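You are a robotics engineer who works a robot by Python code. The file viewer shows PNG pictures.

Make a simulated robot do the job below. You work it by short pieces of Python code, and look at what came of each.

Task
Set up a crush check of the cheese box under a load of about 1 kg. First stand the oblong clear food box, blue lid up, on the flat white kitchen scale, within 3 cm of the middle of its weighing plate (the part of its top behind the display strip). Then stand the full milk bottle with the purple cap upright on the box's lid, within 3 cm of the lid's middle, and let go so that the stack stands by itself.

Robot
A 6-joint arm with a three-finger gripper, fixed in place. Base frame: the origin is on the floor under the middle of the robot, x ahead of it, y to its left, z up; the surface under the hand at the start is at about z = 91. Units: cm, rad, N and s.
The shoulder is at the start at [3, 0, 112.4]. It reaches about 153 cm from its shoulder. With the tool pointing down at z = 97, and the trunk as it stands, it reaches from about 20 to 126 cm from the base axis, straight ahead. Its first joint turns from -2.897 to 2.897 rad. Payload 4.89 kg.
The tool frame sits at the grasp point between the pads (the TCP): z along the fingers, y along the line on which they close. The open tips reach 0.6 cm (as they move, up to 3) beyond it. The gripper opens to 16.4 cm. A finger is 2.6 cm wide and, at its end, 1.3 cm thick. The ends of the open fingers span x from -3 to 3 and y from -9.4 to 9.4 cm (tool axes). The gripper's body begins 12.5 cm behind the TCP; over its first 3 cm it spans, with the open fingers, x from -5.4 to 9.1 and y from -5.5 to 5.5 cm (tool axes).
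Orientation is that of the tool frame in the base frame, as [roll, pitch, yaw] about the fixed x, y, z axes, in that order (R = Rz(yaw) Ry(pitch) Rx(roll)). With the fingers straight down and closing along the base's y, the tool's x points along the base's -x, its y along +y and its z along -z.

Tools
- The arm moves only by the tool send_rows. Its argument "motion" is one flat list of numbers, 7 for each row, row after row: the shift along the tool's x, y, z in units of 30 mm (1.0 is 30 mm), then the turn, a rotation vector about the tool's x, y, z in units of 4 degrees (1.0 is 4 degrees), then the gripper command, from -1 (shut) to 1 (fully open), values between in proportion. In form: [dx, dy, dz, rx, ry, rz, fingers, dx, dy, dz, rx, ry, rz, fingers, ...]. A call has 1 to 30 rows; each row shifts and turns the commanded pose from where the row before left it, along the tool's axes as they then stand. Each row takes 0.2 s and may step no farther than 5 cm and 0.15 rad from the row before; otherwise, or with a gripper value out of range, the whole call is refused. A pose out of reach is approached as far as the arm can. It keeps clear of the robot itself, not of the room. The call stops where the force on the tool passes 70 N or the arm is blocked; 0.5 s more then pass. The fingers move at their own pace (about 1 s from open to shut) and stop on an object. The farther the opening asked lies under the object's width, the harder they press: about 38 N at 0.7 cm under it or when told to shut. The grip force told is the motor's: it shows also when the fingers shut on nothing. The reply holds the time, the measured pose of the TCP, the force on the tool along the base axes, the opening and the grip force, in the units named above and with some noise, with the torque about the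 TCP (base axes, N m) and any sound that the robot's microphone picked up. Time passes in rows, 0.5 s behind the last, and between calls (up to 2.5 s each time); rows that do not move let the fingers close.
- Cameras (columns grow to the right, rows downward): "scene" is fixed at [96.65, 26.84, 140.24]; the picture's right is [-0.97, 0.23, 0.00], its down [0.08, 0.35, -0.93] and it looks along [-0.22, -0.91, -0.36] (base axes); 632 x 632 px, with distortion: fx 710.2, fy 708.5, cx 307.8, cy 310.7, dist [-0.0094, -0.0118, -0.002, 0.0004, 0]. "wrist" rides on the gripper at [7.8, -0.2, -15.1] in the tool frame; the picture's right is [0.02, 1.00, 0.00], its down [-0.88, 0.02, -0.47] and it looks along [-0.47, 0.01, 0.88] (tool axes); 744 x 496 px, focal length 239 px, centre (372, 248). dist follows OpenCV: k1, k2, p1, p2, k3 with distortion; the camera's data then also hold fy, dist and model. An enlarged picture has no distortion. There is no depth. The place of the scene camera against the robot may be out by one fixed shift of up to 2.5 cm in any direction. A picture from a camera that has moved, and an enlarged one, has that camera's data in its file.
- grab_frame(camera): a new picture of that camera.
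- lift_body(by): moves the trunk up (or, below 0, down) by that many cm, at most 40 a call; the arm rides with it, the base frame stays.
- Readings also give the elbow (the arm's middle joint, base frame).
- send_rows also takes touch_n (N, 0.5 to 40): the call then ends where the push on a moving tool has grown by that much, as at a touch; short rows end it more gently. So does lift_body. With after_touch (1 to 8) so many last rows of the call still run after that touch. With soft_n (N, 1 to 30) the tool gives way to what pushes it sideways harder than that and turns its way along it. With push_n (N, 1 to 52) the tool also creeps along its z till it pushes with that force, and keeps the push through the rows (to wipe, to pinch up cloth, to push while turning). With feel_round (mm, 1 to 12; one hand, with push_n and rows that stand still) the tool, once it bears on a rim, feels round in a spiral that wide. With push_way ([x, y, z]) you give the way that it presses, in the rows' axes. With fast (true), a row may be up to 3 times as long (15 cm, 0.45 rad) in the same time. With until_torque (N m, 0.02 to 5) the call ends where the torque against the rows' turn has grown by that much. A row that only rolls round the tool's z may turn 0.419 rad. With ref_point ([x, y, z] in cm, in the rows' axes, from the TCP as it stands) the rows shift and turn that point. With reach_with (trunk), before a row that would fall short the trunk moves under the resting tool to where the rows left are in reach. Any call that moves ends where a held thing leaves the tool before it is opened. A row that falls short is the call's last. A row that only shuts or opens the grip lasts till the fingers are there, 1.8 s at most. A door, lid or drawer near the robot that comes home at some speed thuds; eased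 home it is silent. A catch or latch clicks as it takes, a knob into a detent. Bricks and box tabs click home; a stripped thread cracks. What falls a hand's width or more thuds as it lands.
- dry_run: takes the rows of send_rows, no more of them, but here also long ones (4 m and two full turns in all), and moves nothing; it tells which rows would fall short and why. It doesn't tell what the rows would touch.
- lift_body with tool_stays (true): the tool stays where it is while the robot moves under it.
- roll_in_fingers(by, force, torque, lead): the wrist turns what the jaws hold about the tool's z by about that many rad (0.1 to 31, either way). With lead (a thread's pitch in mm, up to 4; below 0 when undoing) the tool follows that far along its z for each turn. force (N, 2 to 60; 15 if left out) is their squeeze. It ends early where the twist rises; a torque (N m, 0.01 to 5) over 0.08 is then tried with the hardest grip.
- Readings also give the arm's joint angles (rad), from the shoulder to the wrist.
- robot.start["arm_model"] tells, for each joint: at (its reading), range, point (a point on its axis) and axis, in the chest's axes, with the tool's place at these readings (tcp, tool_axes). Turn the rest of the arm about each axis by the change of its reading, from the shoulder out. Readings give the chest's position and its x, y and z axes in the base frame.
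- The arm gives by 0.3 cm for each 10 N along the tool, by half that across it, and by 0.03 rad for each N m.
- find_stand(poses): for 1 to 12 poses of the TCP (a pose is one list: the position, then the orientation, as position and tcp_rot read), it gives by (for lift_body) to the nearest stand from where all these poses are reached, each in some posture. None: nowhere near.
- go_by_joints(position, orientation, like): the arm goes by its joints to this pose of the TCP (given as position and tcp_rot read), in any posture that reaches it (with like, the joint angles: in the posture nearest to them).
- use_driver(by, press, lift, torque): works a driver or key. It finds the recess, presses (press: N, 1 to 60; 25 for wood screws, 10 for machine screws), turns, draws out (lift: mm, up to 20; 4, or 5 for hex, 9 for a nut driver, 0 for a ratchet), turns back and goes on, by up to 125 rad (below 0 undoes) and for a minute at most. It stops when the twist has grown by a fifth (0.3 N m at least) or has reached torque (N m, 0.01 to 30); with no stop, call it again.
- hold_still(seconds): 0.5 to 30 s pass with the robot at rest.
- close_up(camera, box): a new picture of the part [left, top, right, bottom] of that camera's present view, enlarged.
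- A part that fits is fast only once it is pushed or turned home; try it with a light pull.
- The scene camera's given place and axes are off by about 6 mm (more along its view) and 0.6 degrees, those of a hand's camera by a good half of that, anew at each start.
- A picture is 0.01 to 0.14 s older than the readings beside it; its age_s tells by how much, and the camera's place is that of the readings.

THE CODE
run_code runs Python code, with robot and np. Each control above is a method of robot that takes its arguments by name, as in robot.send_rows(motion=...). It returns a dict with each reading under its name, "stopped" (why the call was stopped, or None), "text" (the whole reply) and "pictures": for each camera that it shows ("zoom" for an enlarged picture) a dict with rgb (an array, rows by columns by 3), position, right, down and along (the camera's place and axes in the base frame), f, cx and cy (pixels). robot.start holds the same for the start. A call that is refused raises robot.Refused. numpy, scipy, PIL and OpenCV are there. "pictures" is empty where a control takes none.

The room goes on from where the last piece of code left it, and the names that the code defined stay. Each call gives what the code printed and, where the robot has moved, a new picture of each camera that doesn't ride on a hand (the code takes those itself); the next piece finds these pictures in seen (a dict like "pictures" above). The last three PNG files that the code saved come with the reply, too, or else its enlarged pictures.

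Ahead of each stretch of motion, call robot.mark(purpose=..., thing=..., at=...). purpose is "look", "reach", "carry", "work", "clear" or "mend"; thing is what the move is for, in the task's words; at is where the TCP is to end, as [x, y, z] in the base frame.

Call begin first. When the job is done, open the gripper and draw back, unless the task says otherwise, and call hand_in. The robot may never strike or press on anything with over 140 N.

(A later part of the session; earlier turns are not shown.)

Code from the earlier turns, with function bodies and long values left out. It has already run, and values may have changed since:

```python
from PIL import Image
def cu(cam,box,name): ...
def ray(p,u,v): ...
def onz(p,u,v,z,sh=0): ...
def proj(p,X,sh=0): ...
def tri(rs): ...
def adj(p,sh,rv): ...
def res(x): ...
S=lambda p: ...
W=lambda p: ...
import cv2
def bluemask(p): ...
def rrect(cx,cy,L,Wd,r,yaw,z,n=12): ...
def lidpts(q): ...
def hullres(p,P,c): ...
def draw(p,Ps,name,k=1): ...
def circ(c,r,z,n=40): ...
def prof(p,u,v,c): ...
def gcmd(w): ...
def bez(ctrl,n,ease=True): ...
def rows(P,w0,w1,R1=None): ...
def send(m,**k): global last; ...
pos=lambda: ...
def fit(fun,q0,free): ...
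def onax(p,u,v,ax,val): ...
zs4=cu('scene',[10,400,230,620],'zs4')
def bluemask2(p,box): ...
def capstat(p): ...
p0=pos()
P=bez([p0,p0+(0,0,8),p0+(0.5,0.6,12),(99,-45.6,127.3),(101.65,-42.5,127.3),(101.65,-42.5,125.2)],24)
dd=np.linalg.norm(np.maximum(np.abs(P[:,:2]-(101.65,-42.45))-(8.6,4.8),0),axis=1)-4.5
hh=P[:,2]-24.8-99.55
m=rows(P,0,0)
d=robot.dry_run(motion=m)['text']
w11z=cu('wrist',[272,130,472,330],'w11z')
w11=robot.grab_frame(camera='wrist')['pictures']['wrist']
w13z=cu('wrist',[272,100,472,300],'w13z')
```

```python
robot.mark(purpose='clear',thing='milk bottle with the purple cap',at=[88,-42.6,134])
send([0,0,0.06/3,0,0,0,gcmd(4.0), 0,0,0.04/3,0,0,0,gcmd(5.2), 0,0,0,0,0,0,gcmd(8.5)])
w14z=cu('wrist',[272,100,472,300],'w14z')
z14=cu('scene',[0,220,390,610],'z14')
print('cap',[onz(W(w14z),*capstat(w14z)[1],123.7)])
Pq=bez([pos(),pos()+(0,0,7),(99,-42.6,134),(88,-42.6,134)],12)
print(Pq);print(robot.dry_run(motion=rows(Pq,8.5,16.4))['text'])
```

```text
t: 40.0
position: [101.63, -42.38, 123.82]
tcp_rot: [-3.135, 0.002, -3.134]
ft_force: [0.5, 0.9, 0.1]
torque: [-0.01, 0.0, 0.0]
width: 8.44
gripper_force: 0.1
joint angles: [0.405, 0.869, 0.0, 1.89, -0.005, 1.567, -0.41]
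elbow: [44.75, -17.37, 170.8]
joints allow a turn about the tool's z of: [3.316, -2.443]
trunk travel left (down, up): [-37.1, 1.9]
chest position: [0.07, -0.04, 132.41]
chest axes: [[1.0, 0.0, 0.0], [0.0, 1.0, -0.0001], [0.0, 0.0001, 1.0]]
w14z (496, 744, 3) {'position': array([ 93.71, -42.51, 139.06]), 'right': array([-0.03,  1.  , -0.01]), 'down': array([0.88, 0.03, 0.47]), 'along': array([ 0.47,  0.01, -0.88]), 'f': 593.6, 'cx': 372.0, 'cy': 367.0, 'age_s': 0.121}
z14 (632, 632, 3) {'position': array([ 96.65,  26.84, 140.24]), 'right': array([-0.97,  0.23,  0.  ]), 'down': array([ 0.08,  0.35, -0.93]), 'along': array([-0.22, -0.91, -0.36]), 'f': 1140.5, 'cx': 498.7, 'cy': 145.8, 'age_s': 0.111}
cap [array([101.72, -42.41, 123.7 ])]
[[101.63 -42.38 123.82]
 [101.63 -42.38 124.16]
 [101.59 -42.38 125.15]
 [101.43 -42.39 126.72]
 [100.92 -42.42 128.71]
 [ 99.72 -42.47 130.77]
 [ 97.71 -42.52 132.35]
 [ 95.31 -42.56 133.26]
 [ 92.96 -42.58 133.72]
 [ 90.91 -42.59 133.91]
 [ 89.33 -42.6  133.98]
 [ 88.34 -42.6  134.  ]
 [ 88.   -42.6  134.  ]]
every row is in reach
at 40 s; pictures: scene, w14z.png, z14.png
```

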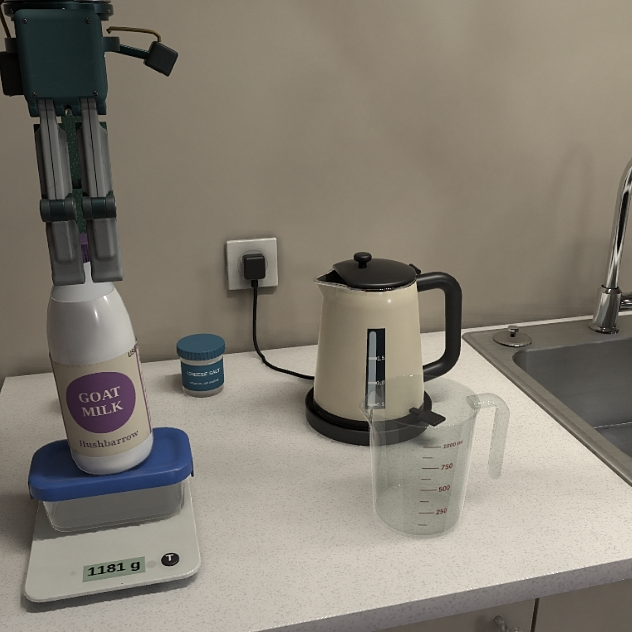

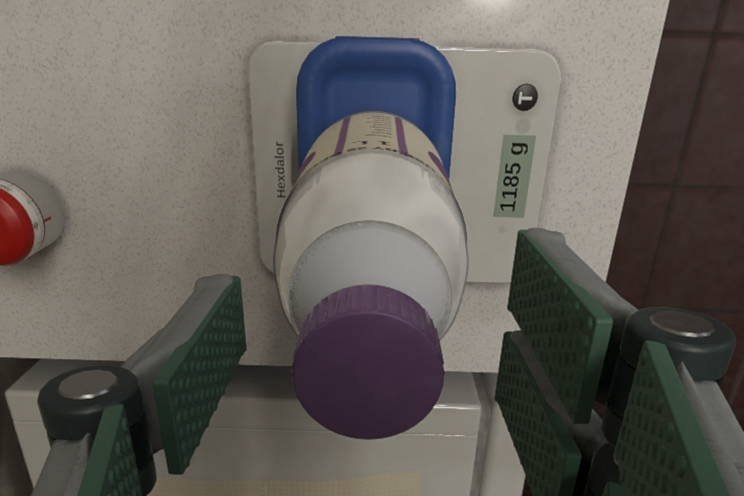

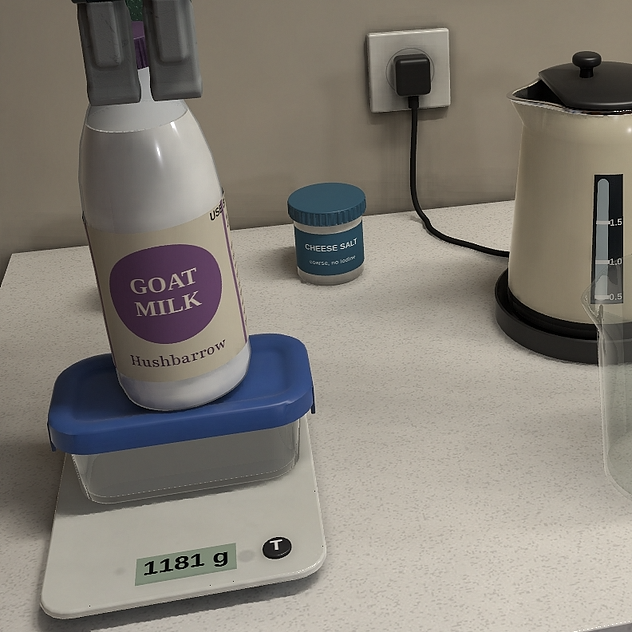

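```python
def capc(p,z=123.6):
    a=p['rgb'].astype(int)
    m=((a[...,0]-a[...,1]>7)&(a[...,2]-a[...,1]>7)&(a[...,1]<110)).astype(np.uint8)
    m=cv2.morphologyEx(m,cv2.MORPH_OPEN,np.ones((5,5),np.uint8))
    cs,_=cv2.findContours(m,cv2.RETR_EXTERNAL,cv2.CHAIN_APPROX_NONE)
    c=max(cs,key=cv2.contourArea)[::4,0,:]+.5
    q,e=fit(lambda q:hullres(W(p),np.vstack([circ(q,2.25,q[2]),circ(q,2.25,q[2]-1.85)]),c),[102.5,-42.5,z],[0,1]);return q,round(e,2)
print('held',capc(w13z),'released',capc(w14z))
for i in range(4):
    p=robot.close_up(camera='wrist',box=[272,100,472,300])['pictures']['zoom'];print(capc(p))
    if i<3: last=robot.hold_still(seconds=0.5);print(last['t'])
Image.fromarray(p['rgb']).save('w15z.png')
z15=cu('scene',[50,400,170,520],'z15')
z15b=cu('scene',[0,220,390,610],'z15b')
```

```text
held (array([101.47, -42.36, 123.6 ]), np.float64(3.74)) released (array([102.28, -42.39, 123.6 ]), np.float64(0.6))
(array([102.89, -42.38, 123.6 ]), np.float64(0.86))
40.8
(array([102.9 , -42.37, 123.6 ]), np.float64(0.88))
41.3
(array([102.89, -42.38, 123.6 ]), np.float64(0.82))
41.8
(array([102.9 , -42.37, 123.6 ]), np.float64(0.89))
z15 (632, 632, 3) {'position': array([ 96.65,  26.84, 140.24]), 'right': array([-0.97,  0.23,  0.  ]), 'down': array([ 0.08,  0.35, -0.93]), 'along': array([-0.22, -0.91, -0.36]), 'f': 3699.0, 'cx': 1349.4, 'cy': -467.1, 'age_s': 0.107}
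z15b (632, 632, 3) {'position': array([ 96.65,  26.84, 140.24]), 'right': array([-0.97,  0.23,  0.  ]), 'down': array([ 0.08,  0.35, -0.93]), 'along': array([-0.22, -0.91, -0.36]), 'f': 1140.5, 'cx': 498.7, 'cy': 145.8, 'age_s': 0.107}
at 42 s; pictures: scene, w15z.png, z15.png, z15b.png
```

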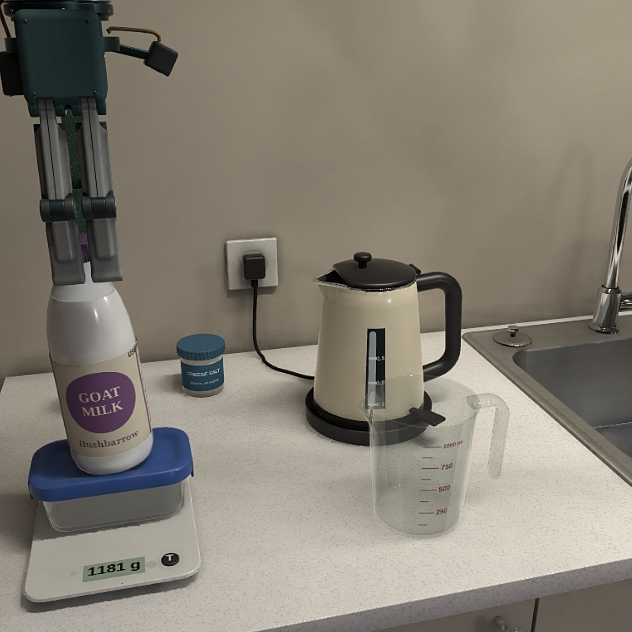

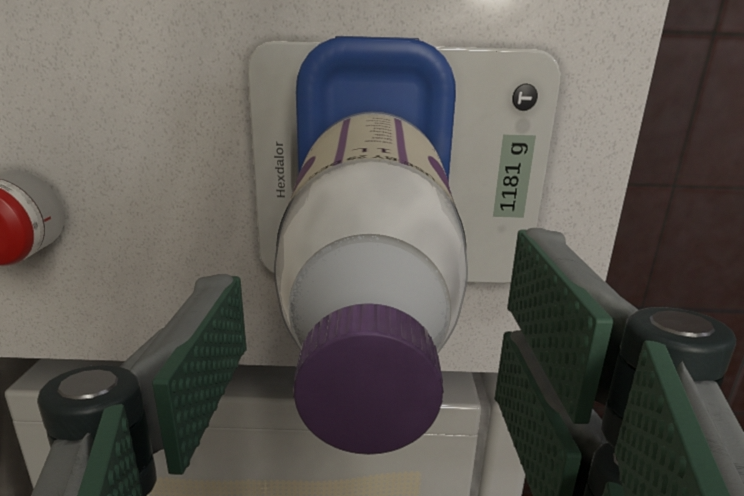

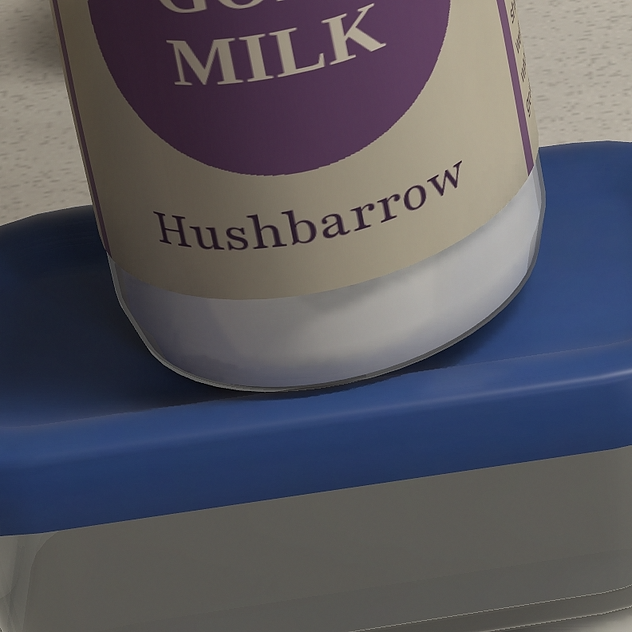

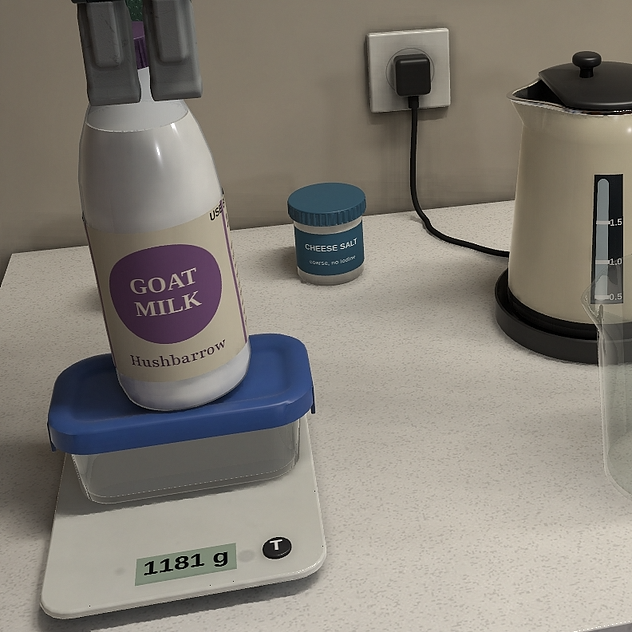

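```python
robot.mark(purpose='clear',thing='milk bottle with the purple cap',at=[88,-42.6,134])
Pq=bez([pos(),pos()+(0,0,7),(99,-42.6,134),(88,-42.6,134)],11)
send(rows(Pq,8.5,16.4))
zf=cu('scene',[0,215,400,615],'zf')
wf=cu('wrist',[282,210,462,390],'wf')
print('cap',capc(wf))
print('scale',[onz(S(zs4),*uv,92.75)[:2] for uv in [(43,545),(546,460),(85,575),(510,498),(212,474),(387,446)]])
draw(S(zf),[circ((101.6,-42.4),3.8,99.3),rrect(101.6,-42.35,16.2,9.0,2.6,0.005,99.45),rrect(101.8,-40.2,16.8,22,2,0,92.75)],'chk.png',2)
```

```text
t: 44.4
position: [87.97, -42.57, 133.96]
tcp_rot: [-3.136, -0.001, -3.136]
ft_force: [-0.5, 0.2, 0.3]
torque: [-0.05, 0.04, -0.02]
width: 16.4
gripper_force: 0.1
joint angles: [0.464, 0.597, 0.0, 1.901, -0.005, 1.571, -0.471]
elbow: [32.83, -14.86, 181.42]
joints allow a turn about the tool's z of: [3.491, -2.443]
trunk travel left (down, up): [-37.1, 1.9]
chest position: [0.09, -0.05, 132.41]
chest axes: [[1.0, 0.0, -0.0001], [0.0, 1.0, 0.0], [0.0001, 0.0, 1.0]]
zf (632, 632, 3) {'position': array([ 96.65,  26.84, 140.24]), 'right': array([-0.97,  0.23,  0.  ]), 'down': array([ 0.08,  0.35, -0.93]), 'along': array([-0.22, -0.91, -0.36]), 'f': 1111.8, 'cx': 486.3, 'cy': 150.0, 'age_s': 0.11}
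wf (496, 744, 3) {'position': array([ 80.24, -42.88, 149.23]), 'right': array([-0.03,  1.  , -0.01]), 'down': array([0.88, 0.03, 0.47]), 'along': array([ 0.47,  0.01, -0.88]), 'f': 659.6, 'cx': 372.0, 'cy': 104.7, 'age_s': 0.12}
cap (array([102.92, -42.32, 123.6 ]), np.float64(0.84))
scale [array([110.16, -30.81]), array([ 93.48, -30.94]), array([108.66, -29.06]), array([ 94.87, -29.34]), array([104.86, -33.  ]), array([ 98.9, -33. ])]
at 44 s; pictures: scene, zf.png, wf.png, chk.png
```

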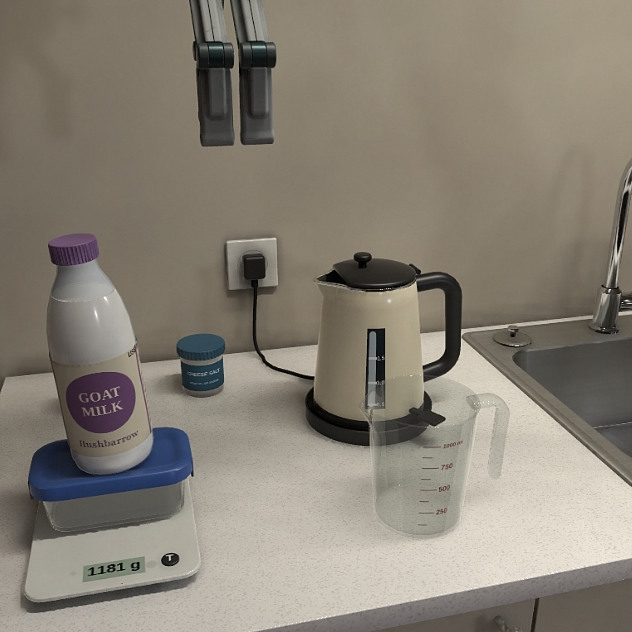

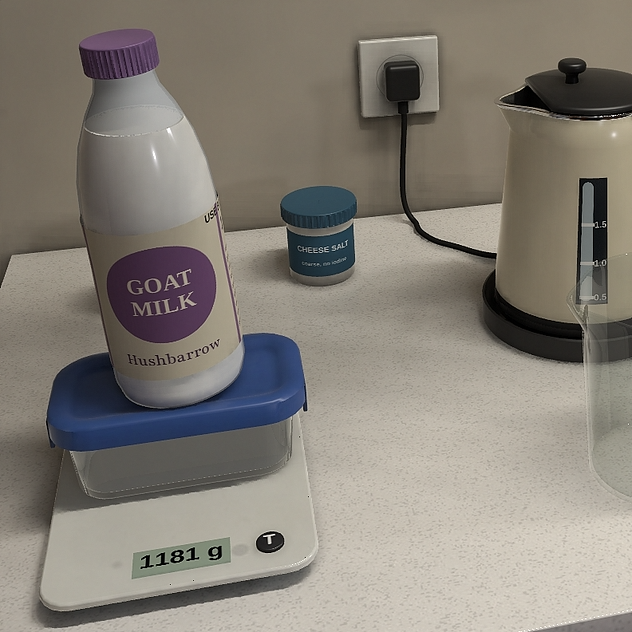

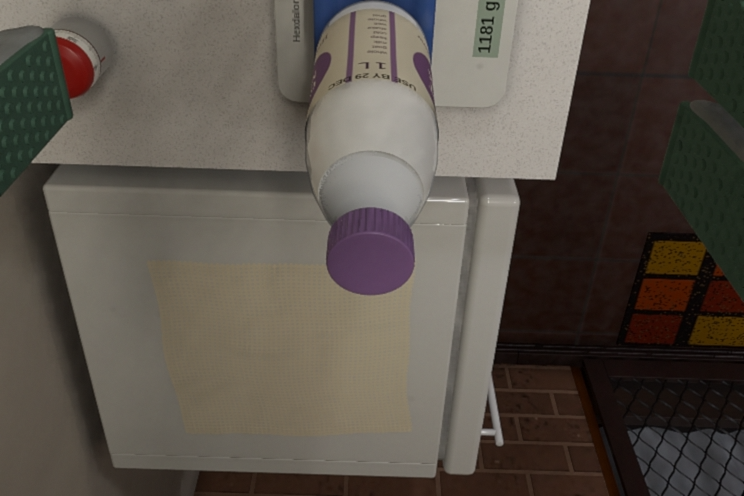

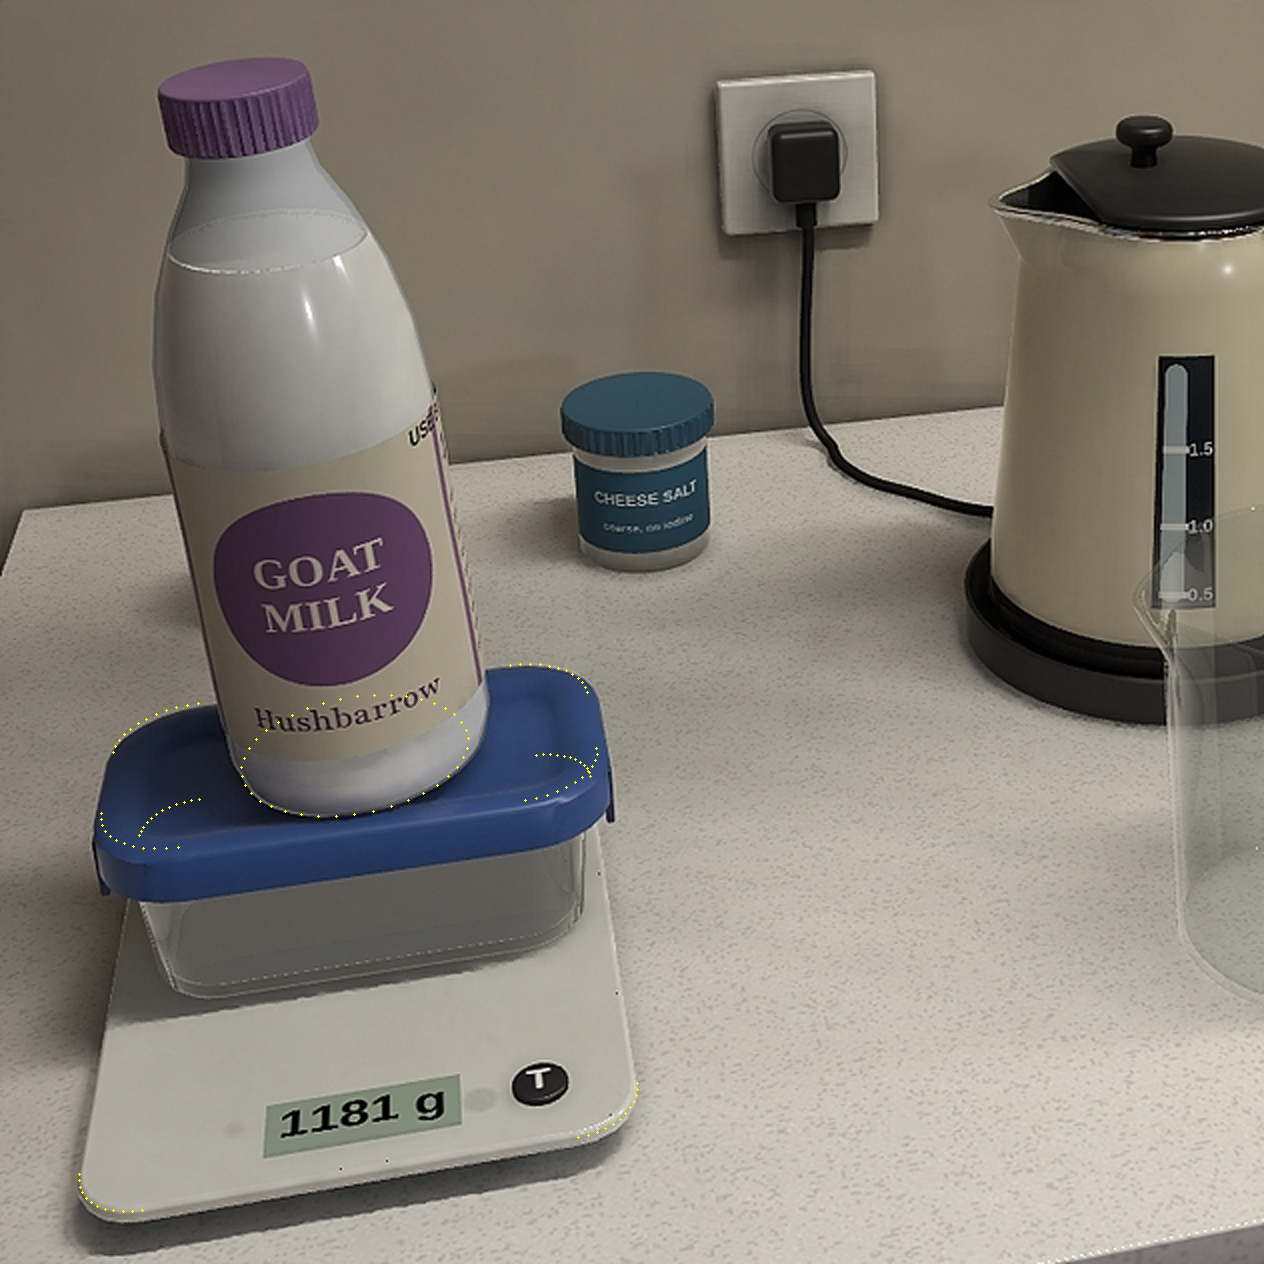

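Request:
hand_in()

```text
Handed in.
```

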